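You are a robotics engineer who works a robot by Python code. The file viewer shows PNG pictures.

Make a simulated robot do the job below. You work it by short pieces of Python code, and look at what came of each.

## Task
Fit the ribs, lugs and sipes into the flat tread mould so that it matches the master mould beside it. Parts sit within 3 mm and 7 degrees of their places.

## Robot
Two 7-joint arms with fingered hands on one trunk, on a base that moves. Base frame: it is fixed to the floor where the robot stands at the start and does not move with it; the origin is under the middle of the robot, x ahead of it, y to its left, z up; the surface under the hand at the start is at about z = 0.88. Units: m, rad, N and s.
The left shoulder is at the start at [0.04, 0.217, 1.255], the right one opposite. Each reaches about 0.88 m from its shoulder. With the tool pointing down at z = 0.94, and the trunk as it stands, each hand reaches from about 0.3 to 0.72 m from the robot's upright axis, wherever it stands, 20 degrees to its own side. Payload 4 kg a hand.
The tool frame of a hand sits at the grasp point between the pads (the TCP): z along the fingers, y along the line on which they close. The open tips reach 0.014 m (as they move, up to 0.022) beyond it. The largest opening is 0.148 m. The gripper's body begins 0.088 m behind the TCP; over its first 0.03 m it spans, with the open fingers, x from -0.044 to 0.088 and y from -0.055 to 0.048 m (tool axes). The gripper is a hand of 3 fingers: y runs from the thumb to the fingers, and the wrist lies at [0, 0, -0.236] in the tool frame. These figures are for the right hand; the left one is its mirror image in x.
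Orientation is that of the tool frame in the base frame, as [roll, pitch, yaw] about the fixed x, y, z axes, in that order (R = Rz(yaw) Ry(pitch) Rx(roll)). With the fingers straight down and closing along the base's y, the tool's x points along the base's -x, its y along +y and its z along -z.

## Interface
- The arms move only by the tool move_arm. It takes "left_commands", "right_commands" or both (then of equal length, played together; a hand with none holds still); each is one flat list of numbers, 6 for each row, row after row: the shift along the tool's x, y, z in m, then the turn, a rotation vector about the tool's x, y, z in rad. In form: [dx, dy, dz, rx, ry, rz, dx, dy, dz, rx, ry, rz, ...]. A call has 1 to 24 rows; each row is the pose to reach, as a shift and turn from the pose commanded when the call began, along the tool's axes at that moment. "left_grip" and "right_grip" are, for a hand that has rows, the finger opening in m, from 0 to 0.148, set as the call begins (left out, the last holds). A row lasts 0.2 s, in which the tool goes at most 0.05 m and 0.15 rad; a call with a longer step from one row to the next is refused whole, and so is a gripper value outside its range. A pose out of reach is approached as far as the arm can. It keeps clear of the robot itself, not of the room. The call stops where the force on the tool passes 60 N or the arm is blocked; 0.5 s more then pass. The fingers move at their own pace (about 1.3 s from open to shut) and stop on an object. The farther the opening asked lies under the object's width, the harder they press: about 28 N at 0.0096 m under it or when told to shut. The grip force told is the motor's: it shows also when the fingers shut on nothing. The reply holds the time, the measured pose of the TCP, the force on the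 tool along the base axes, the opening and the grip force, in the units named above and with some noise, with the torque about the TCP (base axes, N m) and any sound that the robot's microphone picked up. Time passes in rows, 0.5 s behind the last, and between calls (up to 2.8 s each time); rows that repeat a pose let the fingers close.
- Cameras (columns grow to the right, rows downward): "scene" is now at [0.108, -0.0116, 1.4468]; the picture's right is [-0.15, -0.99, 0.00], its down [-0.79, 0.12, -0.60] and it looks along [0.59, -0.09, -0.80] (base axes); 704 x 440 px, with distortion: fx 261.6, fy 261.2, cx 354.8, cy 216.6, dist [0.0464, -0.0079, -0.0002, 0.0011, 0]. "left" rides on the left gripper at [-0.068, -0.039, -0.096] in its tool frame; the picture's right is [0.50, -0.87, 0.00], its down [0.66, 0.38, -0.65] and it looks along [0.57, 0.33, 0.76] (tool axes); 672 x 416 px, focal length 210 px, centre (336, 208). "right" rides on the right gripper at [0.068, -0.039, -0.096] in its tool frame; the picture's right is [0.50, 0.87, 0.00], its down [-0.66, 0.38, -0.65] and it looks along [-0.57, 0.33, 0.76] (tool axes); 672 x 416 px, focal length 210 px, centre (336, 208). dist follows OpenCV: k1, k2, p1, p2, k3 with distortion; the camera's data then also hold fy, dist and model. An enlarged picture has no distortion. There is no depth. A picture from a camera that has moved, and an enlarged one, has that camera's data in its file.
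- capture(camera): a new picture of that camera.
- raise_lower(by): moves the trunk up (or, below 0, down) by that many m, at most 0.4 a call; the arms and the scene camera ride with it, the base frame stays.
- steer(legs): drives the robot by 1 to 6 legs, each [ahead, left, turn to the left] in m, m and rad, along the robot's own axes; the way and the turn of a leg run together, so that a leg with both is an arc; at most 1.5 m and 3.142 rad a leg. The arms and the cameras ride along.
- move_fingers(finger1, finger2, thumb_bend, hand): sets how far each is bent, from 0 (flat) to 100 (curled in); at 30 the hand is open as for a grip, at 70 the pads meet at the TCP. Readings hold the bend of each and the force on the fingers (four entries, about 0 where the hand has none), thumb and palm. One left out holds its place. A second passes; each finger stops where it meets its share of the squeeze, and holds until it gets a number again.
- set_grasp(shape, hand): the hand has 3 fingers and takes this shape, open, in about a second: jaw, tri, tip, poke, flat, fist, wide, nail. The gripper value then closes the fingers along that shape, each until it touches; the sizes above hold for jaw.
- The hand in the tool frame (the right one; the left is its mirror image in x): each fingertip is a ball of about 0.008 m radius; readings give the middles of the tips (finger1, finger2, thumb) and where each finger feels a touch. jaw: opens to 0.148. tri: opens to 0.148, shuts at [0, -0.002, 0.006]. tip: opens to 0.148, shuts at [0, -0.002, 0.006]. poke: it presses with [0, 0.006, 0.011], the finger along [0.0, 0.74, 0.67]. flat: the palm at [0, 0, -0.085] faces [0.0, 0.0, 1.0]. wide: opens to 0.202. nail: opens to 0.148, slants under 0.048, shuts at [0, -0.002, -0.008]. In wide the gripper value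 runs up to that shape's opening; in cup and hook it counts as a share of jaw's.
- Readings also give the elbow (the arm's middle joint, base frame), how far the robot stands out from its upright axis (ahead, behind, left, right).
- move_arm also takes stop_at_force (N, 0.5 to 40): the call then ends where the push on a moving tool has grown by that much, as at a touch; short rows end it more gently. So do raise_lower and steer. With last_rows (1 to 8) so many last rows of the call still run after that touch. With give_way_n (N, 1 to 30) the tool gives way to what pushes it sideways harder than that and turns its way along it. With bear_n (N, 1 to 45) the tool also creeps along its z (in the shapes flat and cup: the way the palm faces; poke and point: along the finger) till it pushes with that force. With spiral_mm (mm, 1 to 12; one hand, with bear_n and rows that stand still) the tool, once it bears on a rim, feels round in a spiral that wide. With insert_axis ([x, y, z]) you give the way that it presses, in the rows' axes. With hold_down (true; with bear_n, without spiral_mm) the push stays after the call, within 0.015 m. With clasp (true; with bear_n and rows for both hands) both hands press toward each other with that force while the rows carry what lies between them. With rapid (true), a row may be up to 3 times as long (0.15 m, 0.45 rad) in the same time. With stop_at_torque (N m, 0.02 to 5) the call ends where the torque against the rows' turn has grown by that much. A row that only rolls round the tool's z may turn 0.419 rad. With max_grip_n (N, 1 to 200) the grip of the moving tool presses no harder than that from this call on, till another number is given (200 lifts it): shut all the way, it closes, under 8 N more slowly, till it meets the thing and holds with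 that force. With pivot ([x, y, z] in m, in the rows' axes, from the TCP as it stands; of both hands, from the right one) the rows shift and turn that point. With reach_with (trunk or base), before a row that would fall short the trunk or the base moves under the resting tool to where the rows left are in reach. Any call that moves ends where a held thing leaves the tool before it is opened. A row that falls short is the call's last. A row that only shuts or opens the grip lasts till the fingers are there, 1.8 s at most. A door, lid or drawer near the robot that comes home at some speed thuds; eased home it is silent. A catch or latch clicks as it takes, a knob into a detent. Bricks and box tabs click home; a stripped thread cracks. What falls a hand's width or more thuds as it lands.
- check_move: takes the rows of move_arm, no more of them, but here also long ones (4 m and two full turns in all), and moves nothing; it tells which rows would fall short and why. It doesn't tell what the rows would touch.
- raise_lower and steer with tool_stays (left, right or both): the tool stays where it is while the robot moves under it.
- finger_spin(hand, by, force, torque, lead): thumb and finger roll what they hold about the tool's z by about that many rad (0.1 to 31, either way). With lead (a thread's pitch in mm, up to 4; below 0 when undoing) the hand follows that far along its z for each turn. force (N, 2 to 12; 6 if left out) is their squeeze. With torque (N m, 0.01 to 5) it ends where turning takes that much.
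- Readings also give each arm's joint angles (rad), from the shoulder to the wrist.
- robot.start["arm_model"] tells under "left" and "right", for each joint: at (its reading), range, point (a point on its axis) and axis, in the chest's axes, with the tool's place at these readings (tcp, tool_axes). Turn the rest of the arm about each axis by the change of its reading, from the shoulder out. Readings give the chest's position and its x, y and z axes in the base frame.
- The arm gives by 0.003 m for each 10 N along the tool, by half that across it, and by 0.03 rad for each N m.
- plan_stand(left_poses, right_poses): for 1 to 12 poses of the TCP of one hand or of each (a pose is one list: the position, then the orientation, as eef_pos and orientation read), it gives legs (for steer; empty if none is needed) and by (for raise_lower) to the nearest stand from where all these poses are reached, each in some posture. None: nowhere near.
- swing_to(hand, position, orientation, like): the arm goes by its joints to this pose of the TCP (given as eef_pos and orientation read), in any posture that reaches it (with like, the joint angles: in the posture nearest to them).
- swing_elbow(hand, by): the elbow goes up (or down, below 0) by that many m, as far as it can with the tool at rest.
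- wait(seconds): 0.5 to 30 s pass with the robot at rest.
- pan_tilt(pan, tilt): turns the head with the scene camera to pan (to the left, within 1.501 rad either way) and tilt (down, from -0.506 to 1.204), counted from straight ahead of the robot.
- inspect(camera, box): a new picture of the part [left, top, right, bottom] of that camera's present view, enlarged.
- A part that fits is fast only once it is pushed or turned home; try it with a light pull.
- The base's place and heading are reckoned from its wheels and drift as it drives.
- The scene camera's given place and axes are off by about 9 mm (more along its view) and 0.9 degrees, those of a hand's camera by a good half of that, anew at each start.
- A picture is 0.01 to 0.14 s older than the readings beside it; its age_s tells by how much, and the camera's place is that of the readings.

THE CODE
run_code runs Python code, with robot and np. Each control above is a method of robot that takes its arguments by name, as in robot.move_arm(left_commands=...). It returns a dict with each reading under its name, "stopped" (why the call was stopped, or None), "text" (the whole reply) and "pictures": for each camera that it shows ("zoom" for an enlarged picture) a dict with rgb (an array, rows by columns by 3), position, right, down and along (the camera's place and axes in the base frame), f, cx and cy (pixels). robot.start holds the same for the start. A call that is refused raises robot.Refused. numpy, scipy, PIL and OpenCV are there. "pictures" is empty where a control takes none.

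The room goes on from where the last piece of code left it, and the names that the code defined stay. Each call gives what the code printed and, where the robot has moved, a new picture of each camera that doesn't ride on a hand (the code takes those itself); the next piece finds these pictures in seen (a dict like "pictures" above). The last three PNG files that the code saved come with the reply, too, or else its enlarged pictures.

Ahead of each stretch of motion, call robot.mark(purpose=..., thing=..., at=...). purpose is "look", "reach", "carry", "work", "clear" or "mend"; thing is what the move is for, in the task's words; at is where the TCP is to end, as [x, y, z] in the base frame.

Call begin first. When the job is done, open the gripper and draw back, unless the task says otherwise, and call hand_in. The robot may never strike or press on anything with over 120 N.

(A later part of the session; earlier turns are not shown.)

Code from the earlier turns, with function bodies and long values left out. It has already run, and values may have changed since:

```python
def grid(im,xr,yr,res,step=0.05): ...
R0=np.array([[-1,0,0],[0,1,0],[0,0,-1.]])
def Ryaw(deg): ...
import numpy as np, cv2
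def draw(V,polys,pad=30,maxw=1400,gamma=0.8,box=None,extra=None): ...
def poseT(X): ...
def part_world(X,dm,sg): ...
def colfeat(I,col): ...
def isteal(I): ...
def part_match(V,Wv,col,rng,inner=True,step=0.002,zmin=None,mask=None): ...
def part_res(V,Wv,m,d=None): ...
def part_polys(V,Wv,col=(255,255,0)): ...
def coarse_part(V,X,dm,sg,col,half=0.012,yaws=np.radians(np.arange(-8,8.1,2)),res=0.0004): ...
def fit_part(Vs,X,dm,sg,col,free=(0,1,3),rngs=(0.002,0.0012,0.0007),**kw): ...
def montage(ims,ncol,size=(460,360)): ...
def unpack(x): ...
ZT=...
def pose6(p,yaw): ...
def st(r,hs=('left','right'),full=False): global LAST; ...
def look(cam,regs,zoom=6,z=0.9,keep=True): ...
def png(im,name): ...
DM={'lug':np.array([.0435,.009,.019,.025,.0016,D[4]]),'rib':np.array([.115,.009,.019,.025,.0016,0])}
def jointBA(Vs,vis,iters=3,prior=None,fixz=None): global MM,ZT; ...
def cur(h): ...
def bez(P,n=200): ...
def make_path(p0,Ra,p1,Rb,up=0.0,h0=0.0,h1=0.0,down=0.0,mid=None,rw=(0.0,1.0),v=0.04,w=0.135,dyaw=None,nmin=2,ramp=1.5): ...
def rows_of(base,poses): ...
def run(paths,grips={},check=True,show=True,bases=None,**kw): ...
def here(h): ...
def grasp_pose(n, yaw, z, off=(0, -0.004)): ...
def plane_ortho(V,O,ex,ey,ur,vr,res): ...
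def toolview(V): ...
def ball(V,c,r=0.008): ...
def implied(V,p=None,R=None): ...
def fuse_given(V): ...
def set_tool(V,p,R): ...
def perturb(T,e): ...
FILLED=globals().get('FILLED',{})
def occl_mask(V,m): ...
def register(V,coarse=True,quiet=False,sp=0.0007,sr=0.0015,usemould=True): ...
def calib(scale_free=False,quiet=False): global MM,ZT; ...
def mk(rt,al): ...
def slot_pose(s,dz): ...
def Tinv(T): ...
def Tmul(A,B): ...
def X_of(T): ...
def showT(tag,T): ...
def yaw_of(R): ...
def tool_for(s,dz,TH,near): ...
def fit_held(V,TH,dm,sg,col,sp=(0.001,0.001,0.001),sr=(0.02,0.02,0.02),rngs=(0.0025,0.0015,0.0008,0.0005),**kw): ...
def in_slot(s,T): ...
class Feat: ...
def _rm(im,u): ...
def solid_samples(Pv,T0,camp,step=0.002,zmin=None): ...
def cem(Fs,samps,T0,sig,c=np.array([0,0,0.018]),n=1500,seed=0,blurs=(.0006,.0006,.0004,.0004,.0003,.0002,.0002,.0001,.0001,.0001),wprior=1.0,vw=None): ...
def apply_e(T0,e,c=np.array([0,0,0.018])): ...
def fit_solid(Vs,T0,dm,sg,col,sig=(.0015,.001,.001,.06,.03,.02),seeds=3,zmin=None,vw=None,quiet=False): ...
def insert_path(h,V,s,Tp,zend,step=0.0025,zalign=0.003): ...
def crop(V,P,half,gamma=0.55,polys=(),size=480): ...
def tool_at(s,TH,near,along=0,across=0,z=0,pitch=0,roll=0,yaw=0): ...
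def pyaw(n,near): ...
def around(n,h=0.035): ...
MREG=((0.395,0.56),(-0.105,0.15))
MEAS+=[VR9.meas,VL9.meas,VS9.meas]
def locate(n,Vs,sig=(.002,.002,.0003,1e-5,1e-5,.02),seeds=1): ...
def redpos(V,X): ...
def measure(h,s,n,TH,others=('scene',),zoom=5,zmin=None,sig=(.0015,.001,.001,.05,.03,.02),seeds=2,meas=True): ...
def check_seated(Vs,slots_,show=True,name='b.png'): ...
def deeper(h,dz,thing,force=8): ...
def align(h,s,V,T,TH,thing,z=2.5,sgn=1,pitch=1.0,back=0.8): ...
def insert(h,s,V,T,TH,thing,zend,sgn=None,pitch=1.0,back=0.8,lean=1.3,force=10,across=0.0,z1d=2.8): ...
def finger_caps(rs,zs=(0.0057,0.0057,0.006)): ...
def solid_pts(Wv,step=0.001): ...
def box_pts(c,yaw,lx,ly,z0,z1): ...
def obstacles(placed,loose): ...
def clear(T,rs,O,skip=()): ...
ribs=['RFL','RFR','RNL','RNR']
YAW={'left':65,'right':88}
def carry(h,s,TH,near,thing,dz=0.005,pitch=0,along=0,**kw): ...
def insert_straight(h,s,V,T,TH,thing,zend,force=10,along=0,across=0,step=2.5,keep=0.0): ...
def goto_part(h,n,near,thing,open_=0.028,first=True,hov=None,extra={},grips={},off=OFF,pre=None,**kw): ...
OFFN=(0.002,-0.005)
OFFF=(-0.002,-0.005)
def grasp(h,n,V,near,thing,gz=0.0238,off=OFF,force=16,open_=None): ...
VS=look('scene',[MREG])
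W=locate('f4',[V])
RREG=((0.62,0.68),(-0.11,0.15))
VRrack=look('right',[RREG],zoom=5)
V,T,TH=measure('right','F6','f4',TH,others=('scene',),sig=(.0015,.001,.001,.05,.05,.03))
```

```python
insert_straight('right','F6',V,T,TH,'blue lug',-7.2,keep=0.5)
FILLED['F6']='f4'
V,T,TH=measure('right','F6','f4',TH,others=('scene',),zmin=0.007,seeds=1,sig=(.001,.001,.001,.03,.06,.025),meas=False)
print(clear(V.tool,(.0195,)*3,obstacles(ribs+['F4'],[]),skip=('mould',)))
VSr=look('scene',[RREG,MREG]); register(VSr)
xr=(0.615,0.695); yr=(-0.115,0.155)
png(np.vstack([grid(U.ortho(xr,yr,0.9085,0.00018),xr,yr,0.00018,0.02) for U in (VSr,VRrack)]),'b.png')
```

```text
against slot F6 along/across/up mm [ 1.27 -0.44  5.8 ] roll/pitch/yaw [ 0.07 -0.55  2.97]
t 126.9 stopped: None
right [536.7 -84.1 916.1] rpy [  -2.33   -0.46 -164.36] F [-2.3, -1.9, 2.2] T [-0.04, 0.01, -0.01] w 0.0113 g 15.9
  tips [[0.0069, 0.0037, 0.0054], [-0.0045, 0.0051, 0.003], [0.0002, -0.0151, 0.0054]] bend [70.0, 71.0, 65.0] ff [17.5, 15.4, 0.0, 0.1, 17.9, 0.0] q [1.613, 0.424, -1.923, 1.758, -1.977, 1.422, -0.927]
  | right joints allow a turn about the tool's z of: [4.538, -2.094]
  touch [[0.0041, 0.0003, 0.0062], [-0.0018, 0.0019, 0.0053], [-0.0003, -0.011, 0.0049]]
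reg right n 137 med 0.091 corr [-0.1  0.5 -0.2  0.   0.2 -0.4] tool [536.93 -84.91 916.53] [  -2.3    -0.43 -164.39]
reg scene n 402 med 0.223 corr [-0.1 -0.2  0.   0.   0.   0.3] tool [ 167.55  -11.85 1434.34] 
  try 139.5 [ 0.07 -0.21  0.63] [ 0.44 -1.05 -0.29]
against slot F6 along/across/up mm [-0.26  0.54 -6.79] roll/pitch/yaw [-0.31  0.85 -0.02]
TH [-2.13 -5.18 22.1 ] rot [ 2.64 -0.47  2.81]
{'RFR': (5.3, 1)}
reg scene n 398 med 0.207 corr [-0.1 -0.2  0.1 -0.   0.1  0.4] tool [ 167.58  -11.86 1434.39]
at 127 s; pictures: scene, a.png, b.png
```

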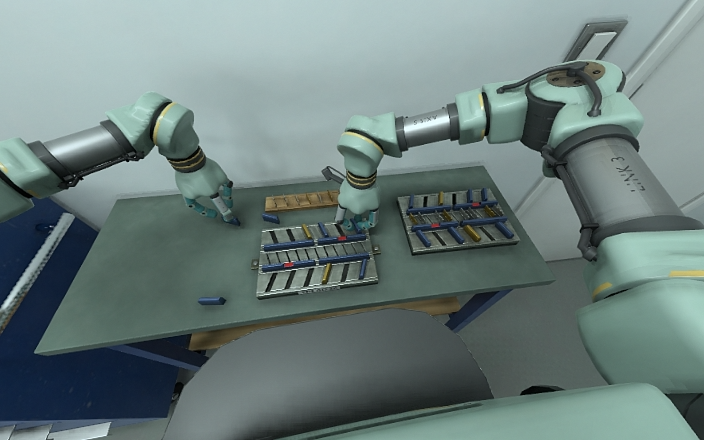

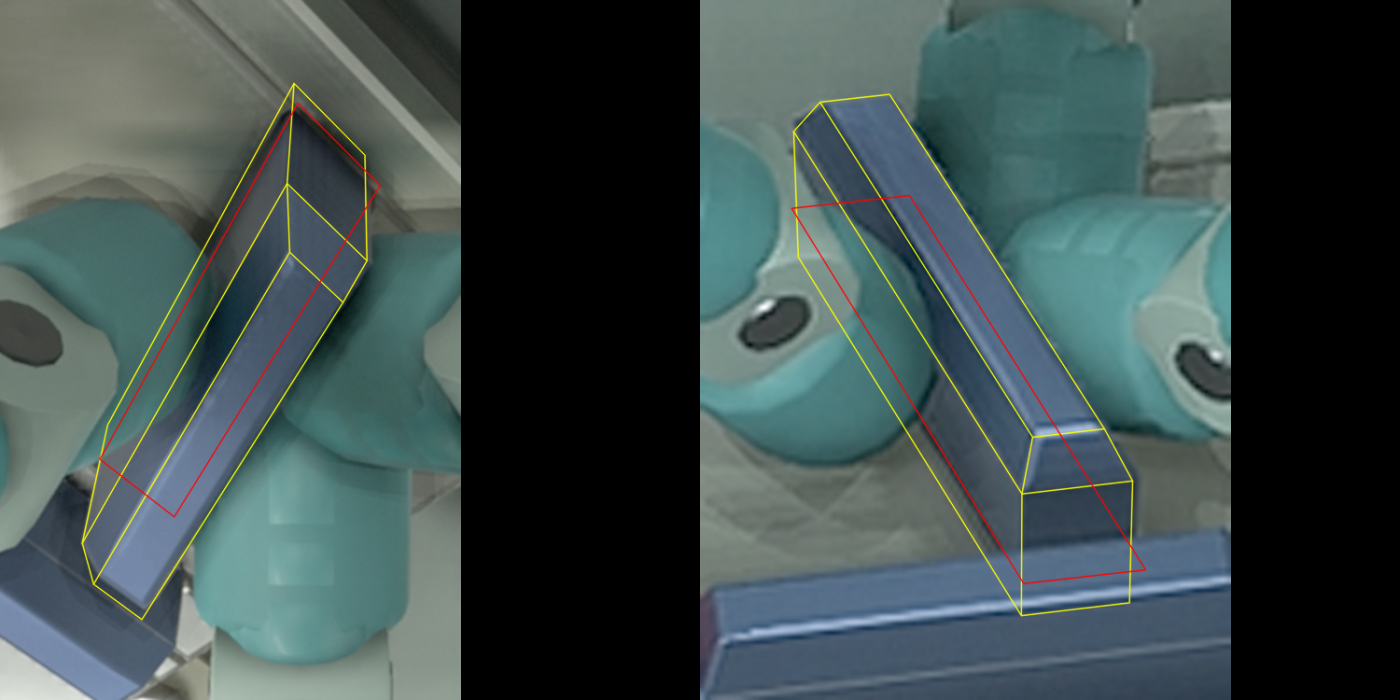

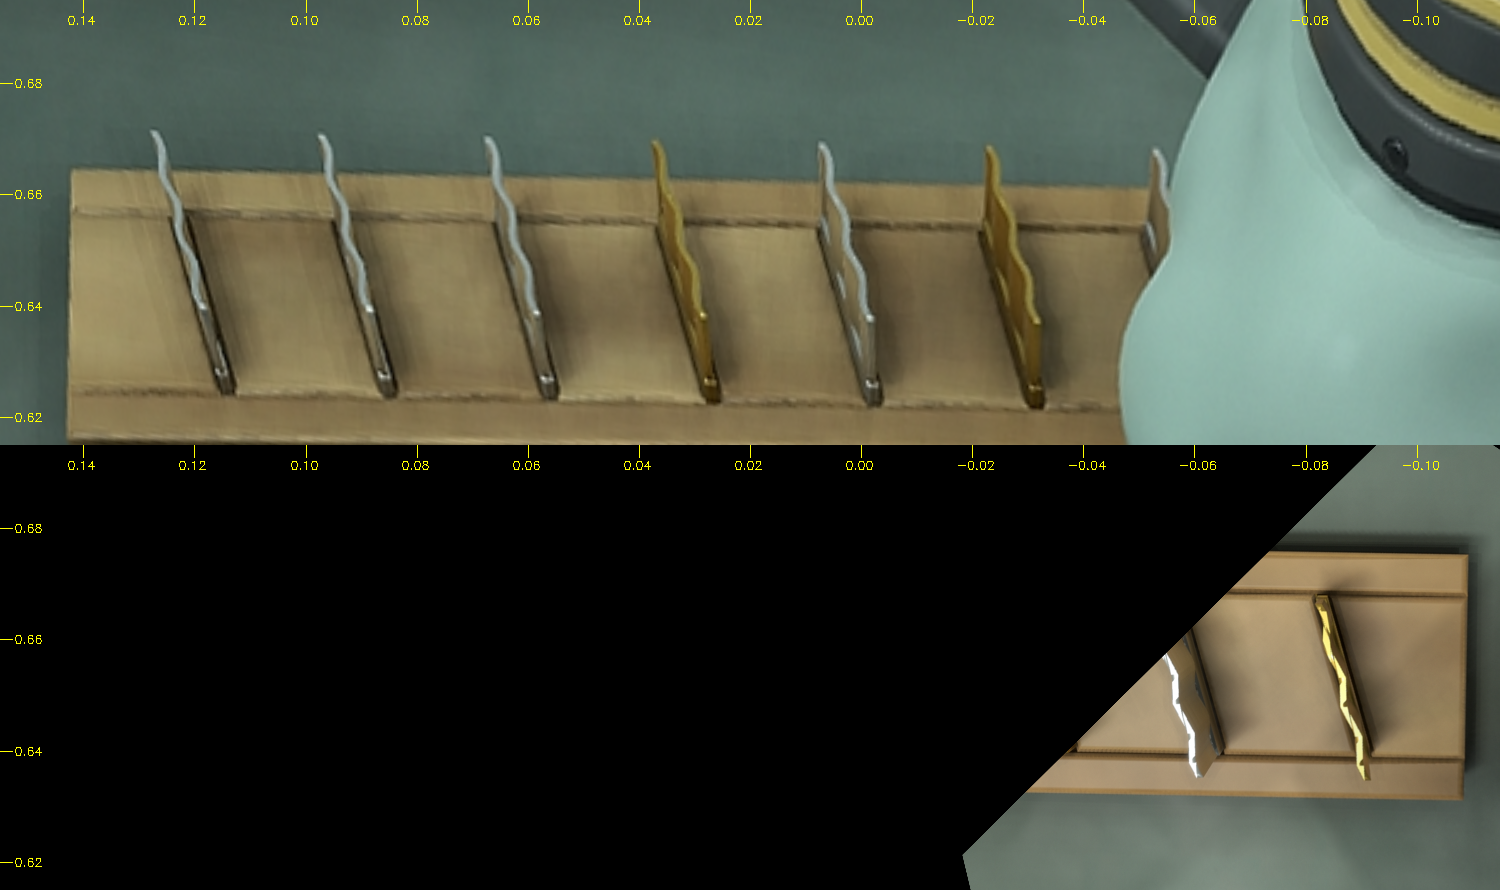

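```python
Vlast=V
O=obstacles(ribs+['F1','F3','F4','F6','N1','N2','N4','N6'],[])
def with_(extra):
    o={k:v for k,v in O.items() if k in ribs}; o.update({k:v for k,v in obstacles(extra,[]).items() if k in extra}); return o
for near,nb in ((16,'S4'),(196,'S4')):
  for gz in (0.0245,0.0265):
    for off in (-0.004,-0.002,0,0.002,0.004):
        THn=(np.array([off,-0.0025,gz]),R0.copy()); Tt_=tool_at('S5',THn,near,z=-4.0); o=with_([nb])
        print('nb on','fingers' if near==16 else 'thumb','side gz',gz,'off',off,'hold',clear(Tt_,(.0075,.0075,.0095),o),'open',clear(Tt_,(.012,.012,.013),o))
```

```text
nb on fingers side gz 0.0245 off -0.004 hold {'RNL': (-2.6, 0), 'S4': (2.2, 1)} open {'RFL': (5.3, 1), 'RNL': (-4.8, 0), 'S4': (0.6, 1)}
nb on fingers side gz 0.0245 off -0.002 hold {'RFL': (5.2, 1), 'RNL': (-1.5, 0), 'S4': (2.2, 1)} open {'RFL': (4.0, 1), 'RNL': (-3.7, 0), 'S4': (0.6, 1)}
nb on fingers side gz 0.0245 off 0 hold {'RFL': (4.1, 1), 'RNL': (-0.4, 0), 'S4': (2.2, 1)} open {'RFL': (2.6, 1), 'RNL': (-2.6, 0), 'S4': (0.7, 1)}
nb on fingers side gz 0.0245 off 0.002 hold {'RFL': (2.9, 1), 'RNL': (0.7, 0), 'S4': (2.2, 1)} open {'RFL': (1.2, 1), 'RNL': (-1.4, 0), 'S4': (0.7, 1)}
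nb on fingers side gz 0.0245 off 0.004 hold {'RFL': (1.6, 1), 'RNL': (1.8, 0), 'S4': (2.2, 1)} open {'RFL': (-0.2, 1), 'RNL': (-0.2, 0), 'S4': (0.7, 1)}
nb on fingers side gz 0.0265 off -0.004 hold {'RNL': (-1.0, 0), 'S4': (3.4, 1)} open {'RNL': (-3.3, 0), 'S4': (1.8, 1)}
nb on fingers side gz 0.0265 off -0.002 hold {'RNL': (0.1, 0), 'S4': (3.4, 1)} open {'RFL': (5.3, 1), 'RNL': (-2.1, 0), 'S4': (1.8, 1)}
nb on fingers side gz 0.0265 off 0 hold {'RFL': (5.7, 1), 'RNL': (1.2, 0), 'S4': (3.4, 1)} open {'RFL': (3.9, 1), 'RNL': (-1.0, 0), 'S4': (1.8, 1)}
nb on fingers side gz 0.0265 off 0.002 hold {'RFL': (4.3, 1), 'RNL': (2.3, 0), 'S4': (3.4, 1)} open {'RFL': (2.5, 1), 'RNL': (0.2, 0), 'S4': (1.8, 1)}
nb on fingers side gz 0.0265 off 0.004 hold {'RFL': (3.0, 1), 'RNL': (3.4, 0), 'S4': (3.4, 0)} open {'RFL': (1.1, 1), 'RNL': (1.3, 0), 'S4': (1.8, 1)}
nb on thumb side gz 0.0245 off -0.004 hold {'RFL': (-2.6, 0), 'S4': (1.2, 2)} open {'RFL': (-4.9, 0), 'RNL': (5.8, 1), 'S4': (-1.3, 2)}
nb on thumb side gz 0.0245 off -0.002 hold {'RFL': (-1.5, 0), 'RNL': (5.8, 1), 'S4': (1.2, 2)} open {'RFL': (-3.7, 0), 'RNL': (4.4, 1), 'RNR': (5.3, 1), 'S4': (-1.3, 2)}
nb on thumb side gz 0.0245 off 0 hold {'RFL': (-0.4, 0), 'RNL': (4.4, 1), 'S4': (1.2, 2)} open {'RFL': (-2.6, 0), 'RNL': (2.9, 1), 'RNR': (4.4, 1), 'S4': (-1.3, 2)}
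nb on thumb side gz 0.0245 off 0.002 hold {'RFL': (0.7, 0), 'RNL': (3.0, 1), 'RNR': (5.0, 1), 'S4': (1.2, 2)} open {'RFL': (-1.4, 0), 'RNL': (1.5, 1), 'RNR': (3.7, 1), 'S4': (-1.3, 2)}
nb on thumb side gz 0.0245 off 0.004 hold {'RFL': (1.8, 0), 'RNL': (1.7, 1), 'RNR': (4.2, 1), 'S4': (1.2, 2)} open {'RFL': (-0.2, 0), 'RNL': (0.1, 1), 'RNR': (2.8, 1), 'S4': (-1.3, 2)}
nb on thumb side gz 0.0265 off -0.004 hold {'RFL': (-1.0, 0), 'S4': (2.4, 2)} open {'RFL': (-3.3, 0), 'S4': (-0.2, 2)}
nb on thumb side gz 0.0265 off -0.002 hold {'RFL': (0.1, 0), 'S4': (2.4, 2)} open {'RFL': (-2.1, 0), 'RNL': (5.5, 1), 'S4': (-0.2, 2)}
nb on thumb side gz 0.0265 off 0 hold {'RFL': (1.2, 0), 'RNL': (5.7, 1), 'S4': (2.5, 2)} open {'RFL': (-1.0, 0), 'RNL': (4.1, 1), 'S4': (-0.2, 2)}
nb on thumb side gz 0.0265 off 0.002 hold {'RFL': (2.3, 0), 'RNL': (4.4, 1), 'S4': (2.5, 2)} open {'RFL': (0.2, 0), 'RNL': (2.7, 1), 'RNR': (5.3, 1), 'S4': (-0.2, 2)}
nb on thumb side gz 0.0265 off 0.004 hold {'RFL': (3.4, 0), 'RNL': (3.0, 1), 'RNR': (5.9, 1), 'S4': (2.5, 2)} open {'RFL': (1.4, 0), 'RNL': (1.2, 1), 'RNR': (4.4, 1), 'S4': (-0.2, 2)}
at 127 s; pictures: none, as the robot has not moved
```

```python
pp=np.array([0.625,-0.16,0.96]); path=[here('right')]+make_path(*here('right'),pp,Ryaw(196),up=0.022,h0=0.025); YAW['right']=196
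robot.mark(purpose='clear',thing='blue lug',at=list(pp))
run({'right':path},{'right':0.023})
calib()
V=look('left',[around('n1')],zoom=4); register(V,usemould=False)
VS=look('scene',[MREG]); register(VS); VRp=look('right',[MREG]); register(VRp); check_seated([VS,VRp],['F6'])
W=locate('n1',[V]); png(draw(V,part_polys(V,W),pad=100,gamma=0.7,maxw=700),'a.png')
```

```text
t 129.7 stopped: None
right [ 626.2 -159.5  960.2] rpy [  -0.21    0.17 -163.96] F [-0.8, -0.1, 0.7] T [-0.03, 0.01, 0.01] w 0.0223 g 0.1
  tips [[0.0162, 0.01, 0.0056], [-0.0167, 0.0104, 0.0049], [-0.0002, -0.02, 0.0057]] bend [64.0, 64.0, 64.0] ff [0.0, 0.0, 0.0, 0.0, 0.1, 0.1] q [1.705, 0.469, -1.953, 1.447, -1.845, 1.499, -1.358]
  | right joints allow a turn about the tool's z of: [4.887, -1.571]
mould [478.04  21.2  901.44] -1.04 sd [0.16 0.16 0.62 1.12] scale 0.0000+-0.0000
scene [ 5.6 -8.  -3.3 -3.6  6.8  2.1] sd [0.6 0.7 0.6 1.  1.1 1.2]
left [-1.4  0.4 -5.2  1.9  0.1 -4. ] sd [0.3 0.5 0.5 0.5 0.9 1. ]
right [ 0.3 -0.2 -4.6  2.2 -7.1  4.6] sd [0.2 0.4 0.5 0.5 0.8 0.9]
rms view corr [0.3  0.36 0.53 0.64 0.48 0.51]
reg left n 0 med 0.000 corr [0. 0. 0. 0. 0. 0.] tool [608.97 235.13 939.55] [-0.000e+00 -6.000e-02  6.485e+01]
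reg scene n 391 med 0.179 corr [-0.1 -0.2  0.3 -0.2  0.   0.6] tool [ 167.68  -12.08 1434.6 ] 
reg right n 118 med 0.131 corr [-0.   0.3 -0.4 -0.2 -1.3  1.1] tool [ 625.63 -159.47  960.04] [-1.6000e-01  2.2000e-01 -1.6383e+02]
against slot F6 along/across/up mm [ 0.07  0.32 -8.89] roll/pitch/yaw [ 0.85 -0.2   0.14]
  try 124.9 [-0.13 -0.27 -0.05] [ 0.   -0.    0.18]
n1 [613.59 232.25 879.88] 65.09 ZT 879.93
at 130 s; pictures: scene, b.png, a.png
```

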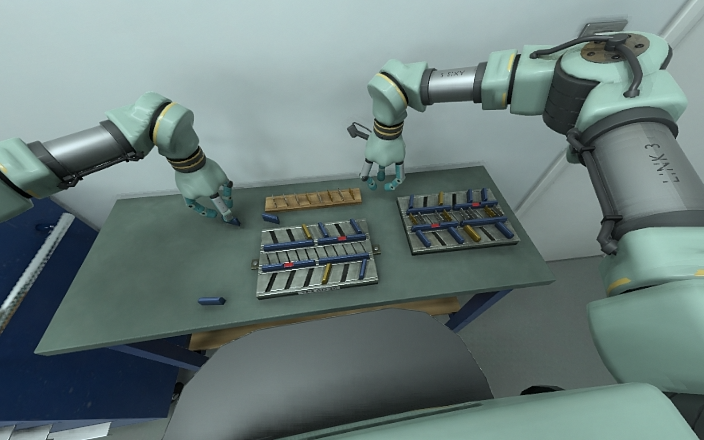

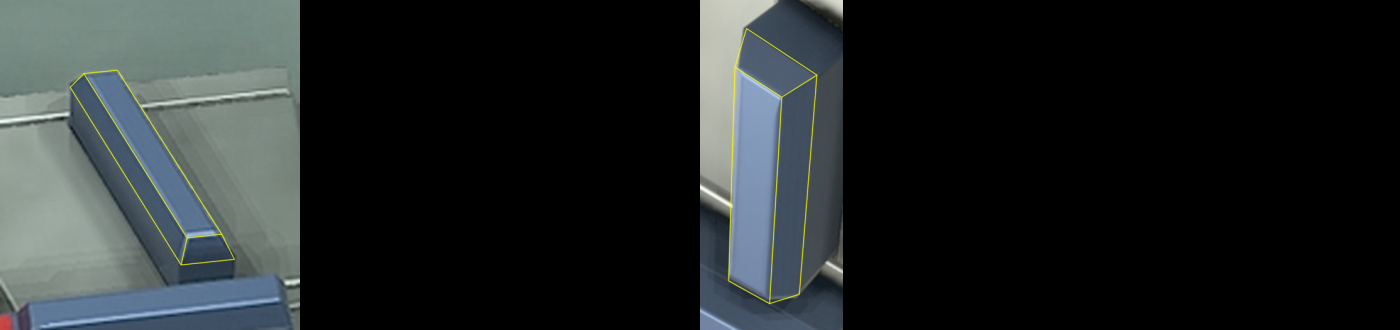

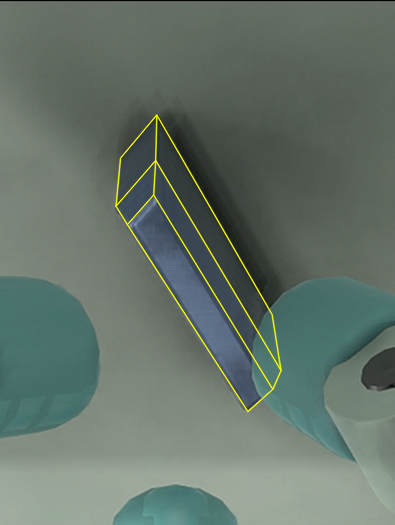

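```python
TH=grasp('left','n1',V,65,'blue lug',off=OFFN,open_=0.028)
carry('left','N2',TH,159.5,'blue lug',up=0.035,h0=0.035,h1=0.03,dz=0.0055)
V,T,TH=measure('left','N2','n1',TH,others=('scene','right'),sig=(.0015,.001,.001,.05,.05,.03))
```

```text
t 130.9 stopped: None
left [610.9 237.7 905.8] rpy [3.000e-02 0.000e+00 6.484e+01] F [-0.6, 0.0, -1.1] T [-0.01, -0.02, 0.0] w 0.0265 g 0.1
  | left joints allow a turn about the tool's z of: [2.967, -3.491]
t 132.1 stopped: None
left [610.3 236.7 904.6] rpy [ 3.000e-02 -6.000e-02  6.484e+01] F [0.2, -0.1, 0.3] T [-0.01, -0.05, 0.03] w 0.0109 g 16.1
  tips [[-0.008, 0.0052, 0.0055], [0.0107, 0.0068, 0.0047], [0.0005, -0.0157, 0.0059]] bend [69.0, 68.0, 66.0] ff [2.3, 1.5, 0.0, 0.1, 3.9, 0.1] q [1.379, 0.675, -1.571, 1.504, -2.25, 1.73, -0.129]
  | left joints allow a turn about the tool's z of: [2.967, -3.491]
  touch [[-0.0087, 0.0, 0.0054], [0.0093, 0.0, 0.0058], [0.0, -0.0094, 0.0063]]
rows 19 turn 94
t 136.3 stopped: None
left [416.7  79.  930.7] rpy [-2.3800e+00 -1.1000e-01  1.5943e+02] F [-0.4, -0.1, -1.0] T [0.0, 0.02, 0.0] w 0.0105 g 15.9
  tips [[-0.0066, 0.0042, 0.0043], [0.0077, 0.0044, 0.0042], [-0.0006, -0.0154, 0.0062]] bend [71.0, 71.0, 66.0] ff [13.7, 12.9, 0.0, 0.0, 20.9, 0.0] q [1.248, 0.443, -1.477, 2.21, -2.608, 2.175, 2.182]
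  | left joints allow a turn about the tool's z of: [5.934, -1.047]
reg left n 156 med 0.102 corr [ 1.  -0.1 -0.5  0.9  0.1 -0. ] tool [417.45  78.07 930.91] [-2.4000e+00 -1.2000e-01  1.5938e+02]
reg scene n 213 med 0.178 corr [ 0.1 -0.   0.1 -0.1  0.1 -0.2] tool [ 167.7   -12.44 1437.98] 
reg right n 110 med 0.134 corr [ 0.3  0.2 -0.7 -0.3 -1.3  0.9] tool [ 625.98 -159.21  959.73] [-8.0000e-02  2.3000e-01 -1.6385e+02]
  try 155.5 [-1.97 -1.01 -1.09] [-0.73 -3.62  0.59]
  try 152.8 [-1.98 -1.   -1.22] [-0.56 -3.28  0.46]
against slot N2 along/across/up mm [0.01 1.15 5.81] roll/pitch/yaw [0.81 3.84 0.55]
TH [ 2.82 -5.64 23.91] rot [ 1.6  -3.74  0.58]
Traceback (most recent call last):
  File "code68", line 4, in <module>
    V,T,TH=measure('left','N2','n1',TH,others=('scene','right'),sig=(.0015,.001,.001,.05,.05,.03))
           ~~~~~~~^^^^^^^^^^^^^^^^^^^^^^^^^^^^^^^^^^^^^^^^^^^^^^^^^^^^^^^^^^^^^^^^^^^^^^^^^^^^^^^^
  File "code39", line 24, in measure
    ims=[draw(U,part_polys(U,W)+mould_polys(MM,D,only=[s]),pad=int(0.008*U.f/np.linalg.norm(U.p-T[0])),gamma=0.65,maxw=1000) for U in Vs]
         ~~~~^^^^^^^^^^^^^^^^^^^^^^^^^^^^^^^^^^^^^^^^^^^^^^^^^^^^^^^^^^^^^^^^^^^^^^^^^^^^^^^^^^^^^^^^^^^^^^^^^^^^^^^^^^^^^^^
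cv2.error: OpenCV(4.12.0) /io/opencv/modules/imgproc/src/resize.cpp:4211: error: (-215:Assertion failed) inv_scale_x > 0 in function 'resize'
at 136 s; pictures: scene, 1019_zoom.png, 1020_zoom.png, 1021_zoom.png
```

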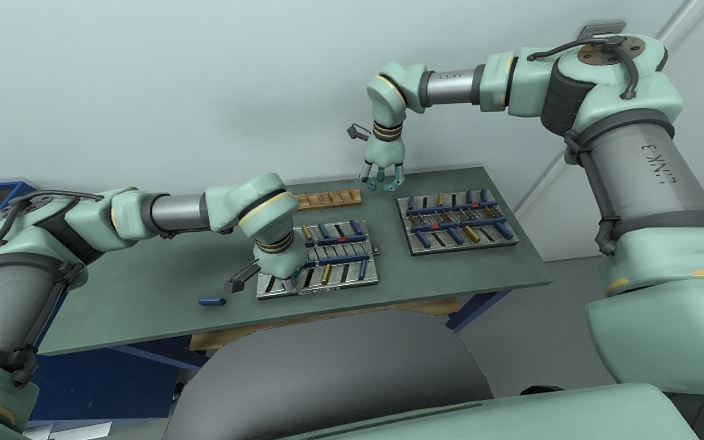

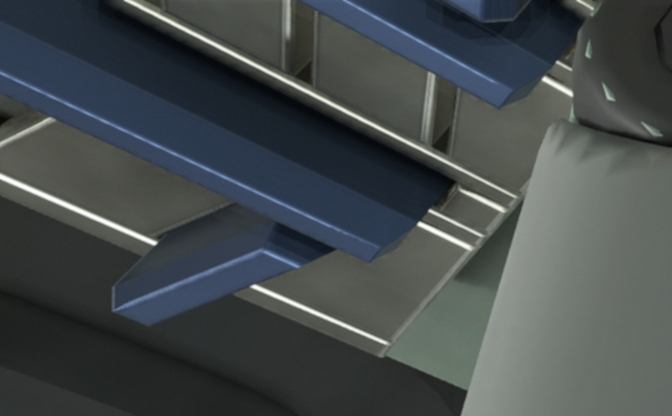

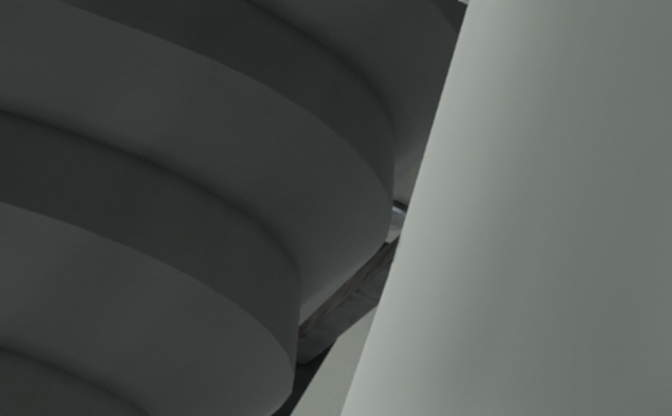

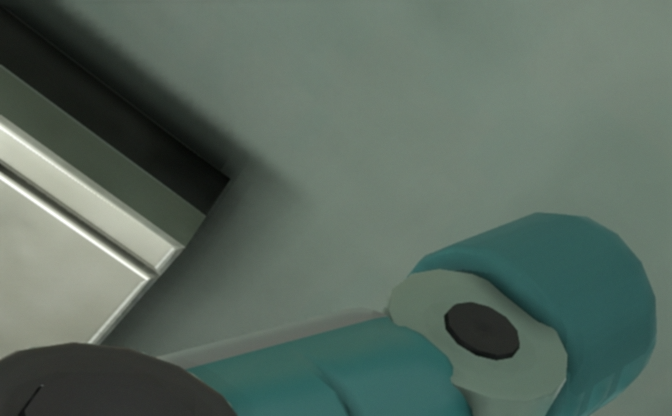

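```python
MEAS.pop()
V,T,TH=measure('left','N2','n1',TH,others=('scene',),sig=(.0015,.001,.001,.05,.05,.03),seeds=3)
```

```text
reg left n 156 med 0.100 corr [ 1.  -0.1 -0.5  0.9  0.1 -0. ] tool [417.46  78.07 930.9 ] [-2.4000e+00 -1.2000e-01  1.5938e+02]
reg scene n 213 med 0.175 corr [ 0.1 -0.   0.1 -0.1  0.1 -0.2] tool [ 167.7   -12.44 1437.99] 
  try 156.2 [-1.78 -1.1  -0.96] [-1.26 -3.3   1.36]
  try 155.5 [-1.96 -1.03 -1.05] [-0.88 -3.72  0.71]
  try 151.7 [-1.95 -1.   -1.12] [-0.32 -3.31  0.38]
against slot N2 along/across/up mm [-0.04  1.35  5.91] roll/pitch/yaw [1.16 3.53 1.18]
TH [ 2.75 -5.84 23.81] rot [ 1.24 -3.43  1.21]
at 136 s; pictures: a.png
```

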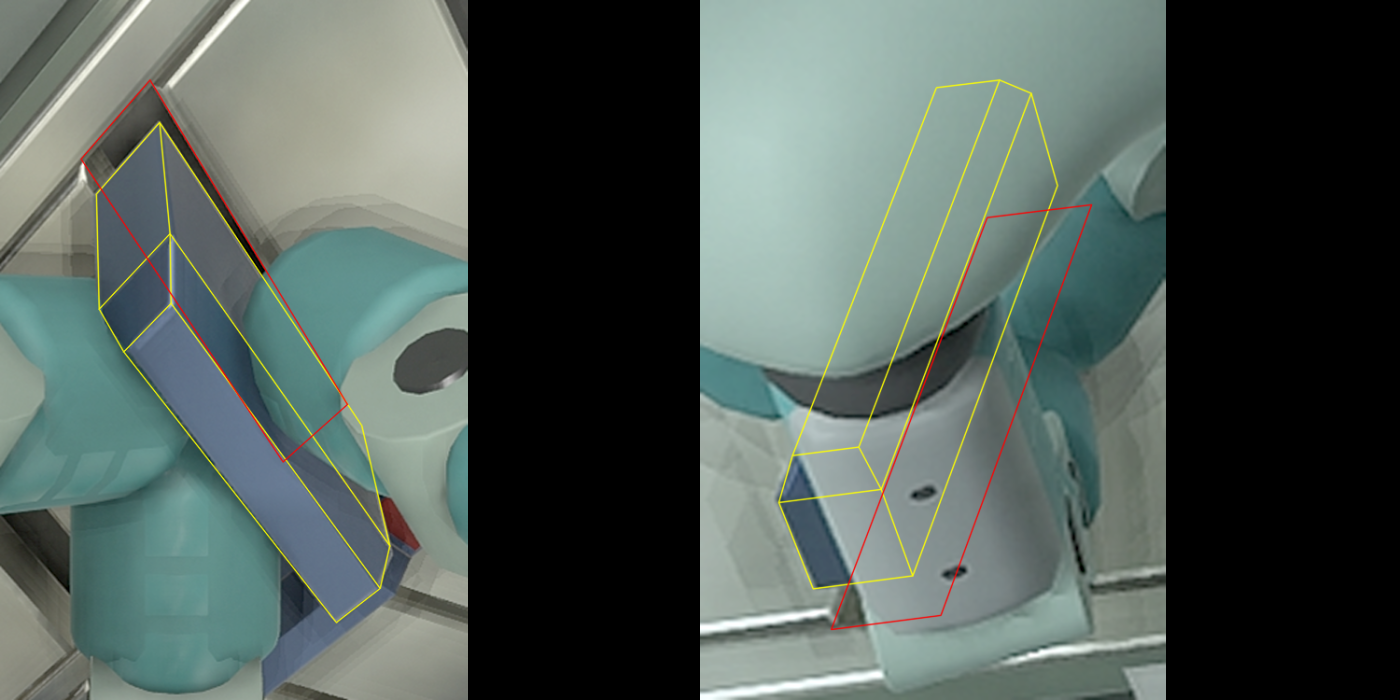

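```python
insert_straight('left','N2',V,T,TH,'blue lug',-7.5,keep=0.3)
FILLED['N2']='n1'
V,T,TH=measure('left','N2','n1',TH,others=('scene',),zmin=0.007,seeds=1,sig=(.001,.001,.001,.03,.06,.025),meas=False)
print(clear(V.tool,(.0195,)*3,obstacles(ribs+['N4'],[]),skip=('mould',)))
```

```text
against slot N2 along/across/up mm [-0.04  1.35  5.91] roll/pitch/yaw [1.16 3.53 1.18]
t 138.0 stopped: None
left [415.2  77.  916.2] rpy [ -1.87   2.35 158.34] F [-0.1, 1.5, 0.8] T [0.04, 0.0, 0.02] w 0.0107 g 16.2
  tips [[-0.0066, 0.0042, 0.0043], [0.0077, 0.0044, 0.0042], [-0.0006, -0.0154, 0.0062]] bend [71.0, 71.0, 66.0] ff [13.7, 12.9, 0.0, 0.0, 23.0, 0.0] q [1.243, 0.461, -1.538, 2.232, -2.628, 2.079, 2.238]
  | left joints allow a turn about the tool's z of: [6.109, -1.047]
  touch [[-0.0044, -0.0002, 0.0055], [0.0045, -0.0003, 0.0054], [0.0005, -0.0111, 0.0059]]
reg left n 122 med 0.090 corr [ 1.3 -0.2 -0.3  0.8 -0.1 -0.5] tool [416.53  77.17 916.38] [ -1.9    2.3  158.32]
reg scene n 211 med 0.197 corr [-0.  -0.   0.3 -0.1  0.1 -0. ] tool [ 166.86  -12.5  1439.3 ] 
  try 72.9 [-0.19 -0.16  0.13] [ 2.52 -0.84 -1.86]
against slot N2 along/across/up mm [ 0.49 -0.88 -8.48] roll/pitch/yaw [-2.49  1.81 -2.05]
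TH [ 2.75 -5.06 23.72] rot [ 4.43 -4.07 -0.9 ]
{'RNL': (4.9, 0)}
at 138 s; pictures: scene, a.png
```

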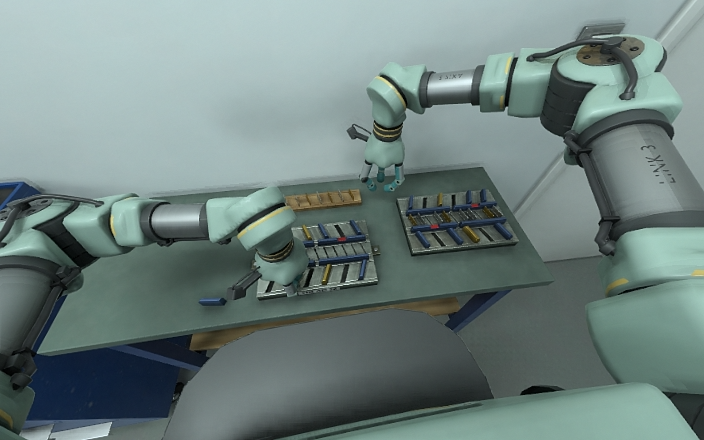

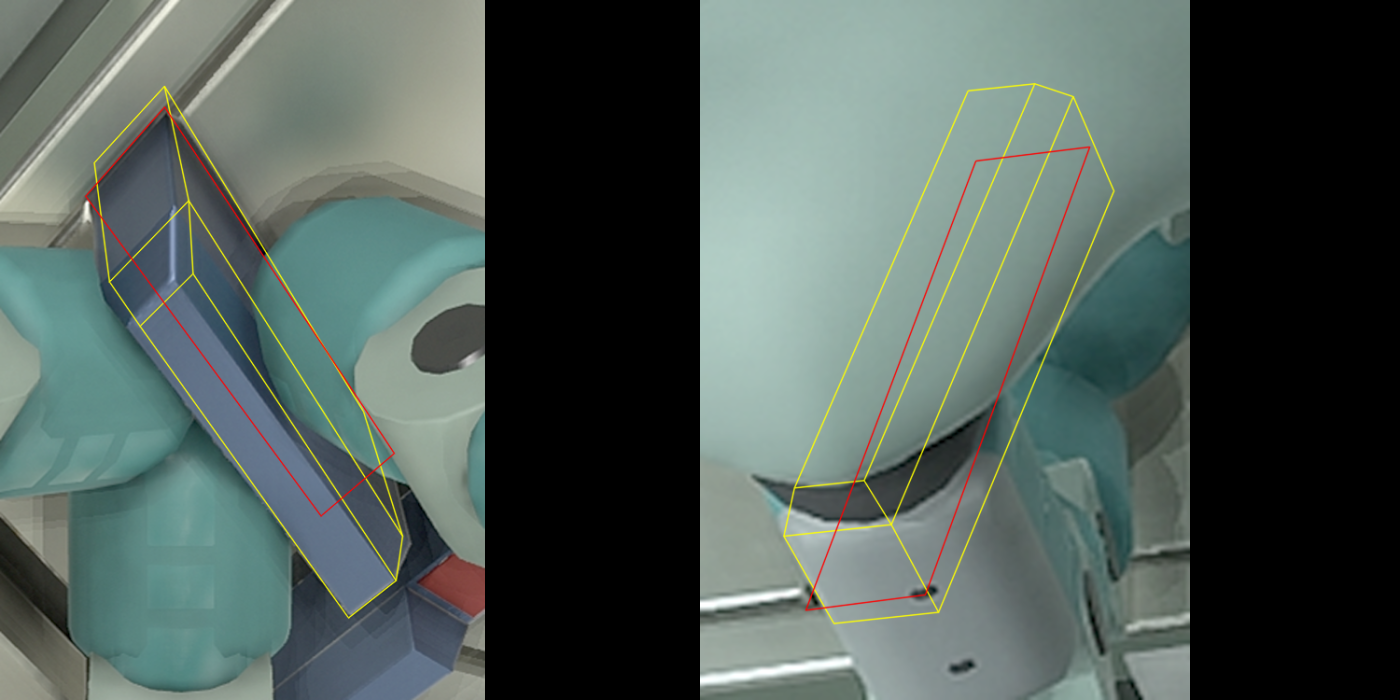

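```python
goto_part('left','n2',66,'blue lug',open_=0.024,off=OFFN,up=0.022,h0=0.035,h1=0.025)
V=look('left',[around('n2')],zoom=4); register(V,usemould=False)
VLrack=look('left',[RREG,MREG],zoom=6); register(VLrack)
VS=look('scene',[MREG,RREG]); register(VS); check_seated([VS],['N2'])
set_tool(V,*VLrack.tool); W=locate('n2',[V]); png(draw(V,part_polys(V,W),pad=100,gamma=0.7,maxw=700),'a.png')
print(clear(grasp_pose('n2',pyaw('n2',66),ZT+0.0238,OFFN),(0.02,)*3,obstacles(list(FILLED),[])))
k1=np.array([0.654,0.108,0.9]); png(crop(VLrack,k1,0.04,gamma=0.7,size=1000),'c.png')
```

```text
rows 18 turn -92
t 143.0 stopped: None
left [602.3 137.  939.2] rpy [-3.000e-02 -2.300e-01  6.615e+01] F [-1.2, 0.4, 0.2] T [0.04, -0.02, 0.0] w 0.0238 g 0.1
  tips [[-0.0184, 0.0096, 0.0061], [0.0161, 0.0087, 0.0052], [0.0001, -0.0196, 0.0054]] bend [63.0, 64.0, 64.0] ff [0.0, 0.0, 0.0, 0.1, 0.1, 0.0] q [1.539, 0.48, -1.742, 1.541, -2.1, 1.656, 0.148]
  | left joints allow a turn about the tool's z of: [3.142, -3.316]
reg left n 0 med 0.000 corr [0. 0. 0. 0. 0. 0.] tool [601.94 136.4  940.27] [-1.000e-02 -1.900e-01  6.606e+01]
reg left n 168 med 0.089 corr [-0.3 -0.5 -0.1  0.2 -0.6 -0.6] tool [601.62 135.91 940.13] [-4.000e-02 -2.100e-01  6.602e+01]
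reg scene n 356 med 0.133 corr [-0.1 -0.2  0.4 -0.2 -0.1  0.7] tool [ 167.7   -12.63 1439.31] 
against slot N2 along/across/up mm [ 0.37 -0.2  -8.69] roll/pitch/yaw [-0.03 -0.11 -0.15]
  try 130.4 [-0.16  0.1  -0.01] [ 0.   -0.    0.06]
n2 [603.5  132.06 879.93] 65.88 ZT 879.93
{'mould': (2.8, 0), 'rack': (5.1, 2), 'racksipes': (3.8, 2)}
at 143 s; pictures: scene, b.png, a.png, c.png
```

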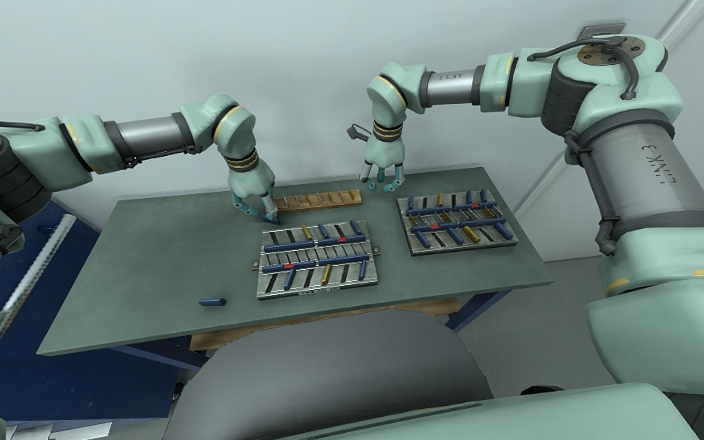

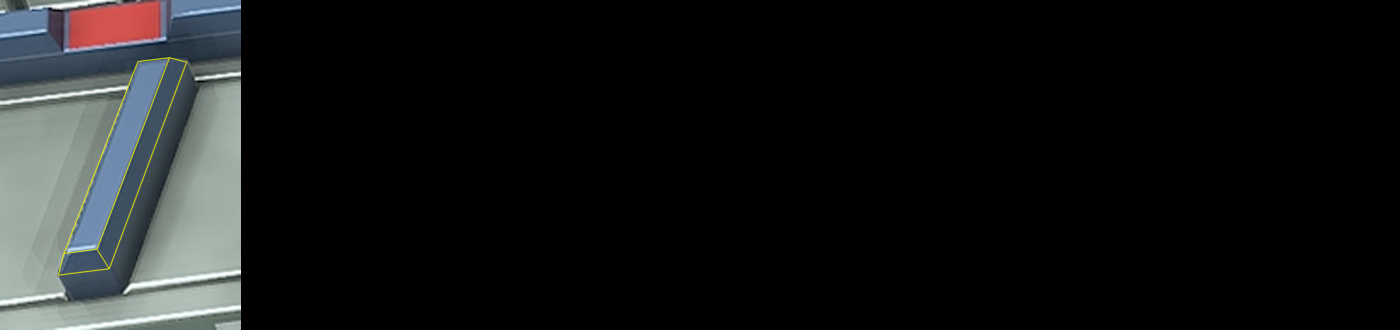

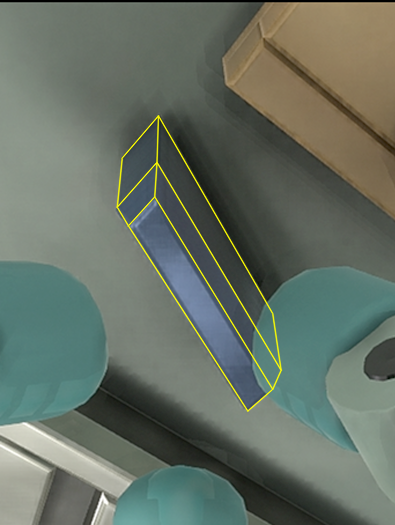

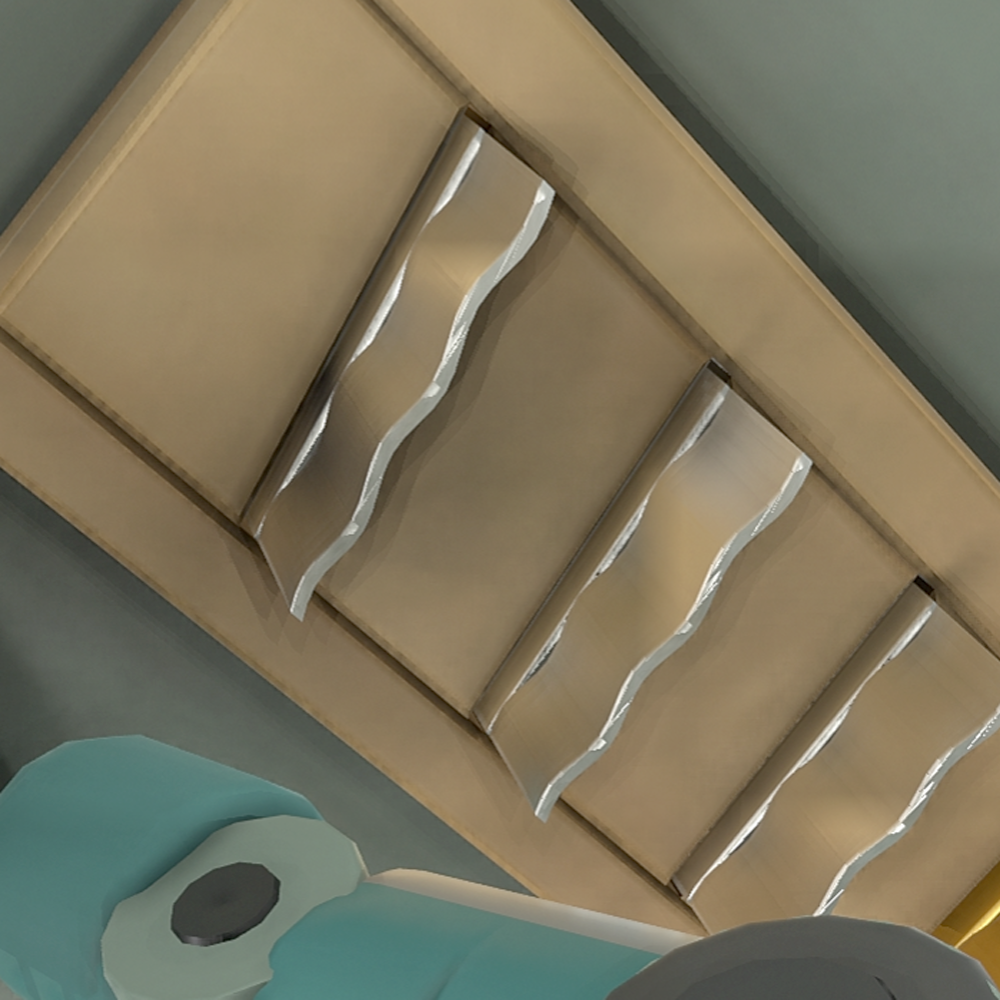

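```python
VSrack=VS
TH=grasp('left','n2',V,66,'blue lug',off=OFFN)
carry('left','N1',TH,159.5,'blue lug',up=0.04,h0=0.03,h1=0.025,dz=0.0055)
V,T,TH=measure('left','N1','n2',TH,others=('scene',),sig=(.0015,.001,.001,.05,.05,.03),seeds=3)
```

```text
t 144.1 stopped: None
left [600.  138.4 903.2] rpy [ 3.000e-02 -1.100e-01  6.598e+01] F [-0.5, 0.9, -0.1] T [-0.01, -0.02, 0.02] w 0.0238 g 0.1
  | left joints allow a turn about the tool's z of: [3.142, -3.316]
t 145.3 stopped: None
left [599.8 138.3 903.2] rpy [ 3.000e-02 -1.100e-01  6.598e+01] F [0.2, 0.9, -0.1] T [-0.01, -0.02, -0.04] w 0.011 g 16.3
  tips [[-0.0068, 0.007, 0.0038], [0.0056, 0.0063, 0.0044], [0.0002, -0.016, 0.0058]] bend [70.0, 70.0, 66.0] ff [6.3, 6.4, 0.1, 0.1, 8.4, 0.0] q [1.473, 0.475, -1.754, 1.518, -2.131, 1.599, 0.169]
  | left joints allow a turn about the tool's z of: [3.142, -3.316]
  touch [[-0.0046, 0.002, 0.0048], [0.0042, 0.002, 0.0043], [0.0004, -0.0106, 0.005]]
rows 19 turn 94
t 149.6 stopped: None
left [417.9 118.6 929. ] rpy [ -2.38  -0.17 159.43] F [-0.1, 1.1, -0.5] T [-0.02, 0.03, 0.0] w 0.0116 g 16.0
  tips [[-0.006, 0.005, 0.004], [0.0044, 0.005, 0.0034], [0.0002, -0.016, 0.0058]] bend [71.0, 71.0, 66.0] ff [0.1, 0.0, 0.0, 0.1, 15.2, 0.1] q [1.29, 0.571, -1.534, 2.262, -2.534, 2.059, 2.196]
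  | left joints allow a turn about the tool's z of: [5.934, -1.047]
reg left n 116 med 0.079 corr [-0.4 -0.1  0.   0.5  0.4 -0.5] tool [417.75 118.11 929.17] [-2.3800e+00 -1.1000e-01  1.5937e+02]
reg scene n 261 med 0.193 corr [-0.1 -0.1  0.3 -0.2  0.1  0.4] tool [ 167.55  -12.55 1439.2 ] 
  try 120.0 [-0.53 -0.14  1.05] [ 0.72 -1.44 -0.38]
  try 119.6 [-1.26  0.34 -0.39] [ 0.28 -1.76 -0.48]
  try 119.0 [-1.03  0.23  0.09] [ 0.54 -1.63 -0.59]
against slot N1 along/across/up mm [-1.36 -0.2   6.51] roll/pitch/yaw [-0.12  1.99 -0.51]
TH [ 1.86 -4.5  21.43] rot [ 2.5  -1.87 -0.44]
at 150 s; pictures: scene, a.png
```

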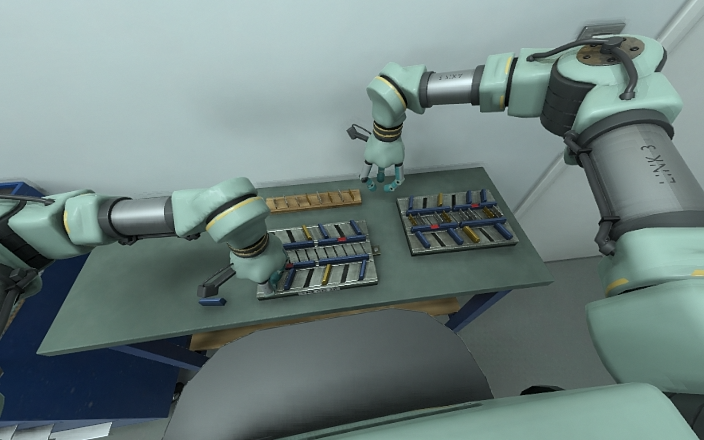

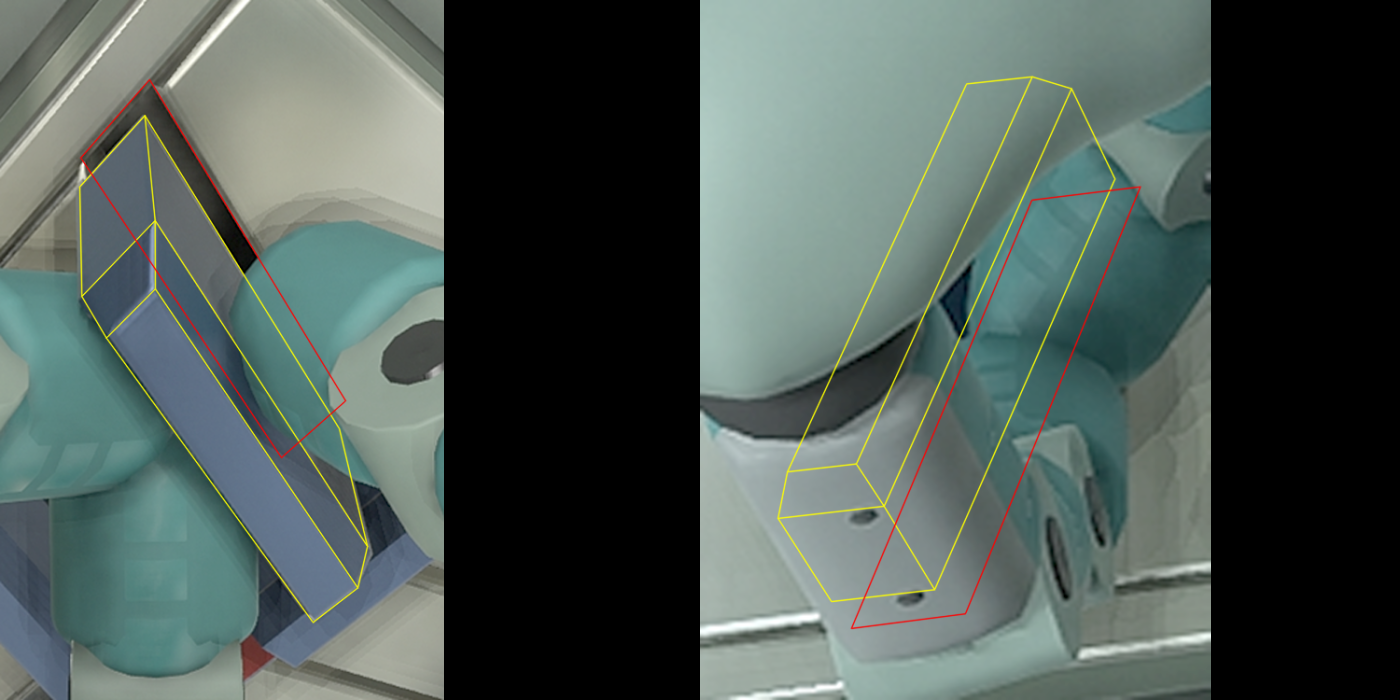

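```python
THp=(np.array([0.0023,-0.005,0.0223]),TH[1])
T,W=fit_solid([V],Tmul(V.tool,THp),DM['lug'],-1,'blue',sig=(.001,.0007,.0003,.03,.03,.02),seeds=2); TH=Tmul(Tinv(V.tool),T); showT('TH',TH)
insert_straight('left','N1',V,T,TH,'blue lug',-7.0,keep=0.4)
FILLED['N1']='n2'
V,T,TH=measure('left','N1','n2',TH,others=(),zmin=0.007,seeds=2,sig=(.0007,.0007,.0004,.02,.05,.015),meas=False)
print(clear(V.tool,(.0195,)*3,obstacles(ribs+['N2'],[]),skip=('mould',)))
```

```text
try 96.4 [0.22 0.51 0.25] [0.48 0.36 0.22]
  try 95.4 [0.15 0.54 0.12] [0.44 0.52 0.28]
TH [ 2.24 -4.37 21.94] rot [ 2.49 -1.64 -0.33]
against slot N1 along/across/up mm [-0.98 -0.32  5.99] roll/pitch/yaw [-0.11  1.76 -0.41]
t 151.2 stopped: None
left [419.1 119.3 915.9] rpy [ -2.61   0.92 159.83] F [-0.5, -0.4, -0.9] T [0.02, -0.01, -0.02] w 0.0116 g 15.8
  tips [[-0.006, 0.005, 0.004], [0.0044, 0.005, 0.0034], [0.0002, -0.016, 0.0058]] bend [71.0, 71.0, 66.0] ff [0.1, 0.0, 0.0, 0.0, 15.5, 0.0] q [1.262, 0.574, -1.553, 2.264, -2.58, 2.039, 2.213]
  | left joints allow a turn about the tool's z of: [5.934, -1.047]
  touch [None, None, [0.0002, -0.0095, 0.0054]]
reg left n 83 med 0.095 corr [-0.7 -1.   0.4 -0.2  0.1 -0.4] tool [418.18 118.76 916.46] [ -2.59   0.91 159.82]
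  try 76.1 [-0.2  -0.07 -0.08] [-0.57  0.84  0.09]
  try 75.7 [-0.23 -0.06 -0.13] [-0.5   0.94  0.09]
against slot N1 along/across/up mm [-0.05  0.85 -6.76] roll/pitch/yaw [0.88 0.18 0.18]
TH [ 2.65 -4.66 22.05] rot [ 1.72 -1.08 -0.17]
{'RNL': (2.9, 0), 'N2': (5.0, 0)}
at 151 s; pictures: scene, a.png
```

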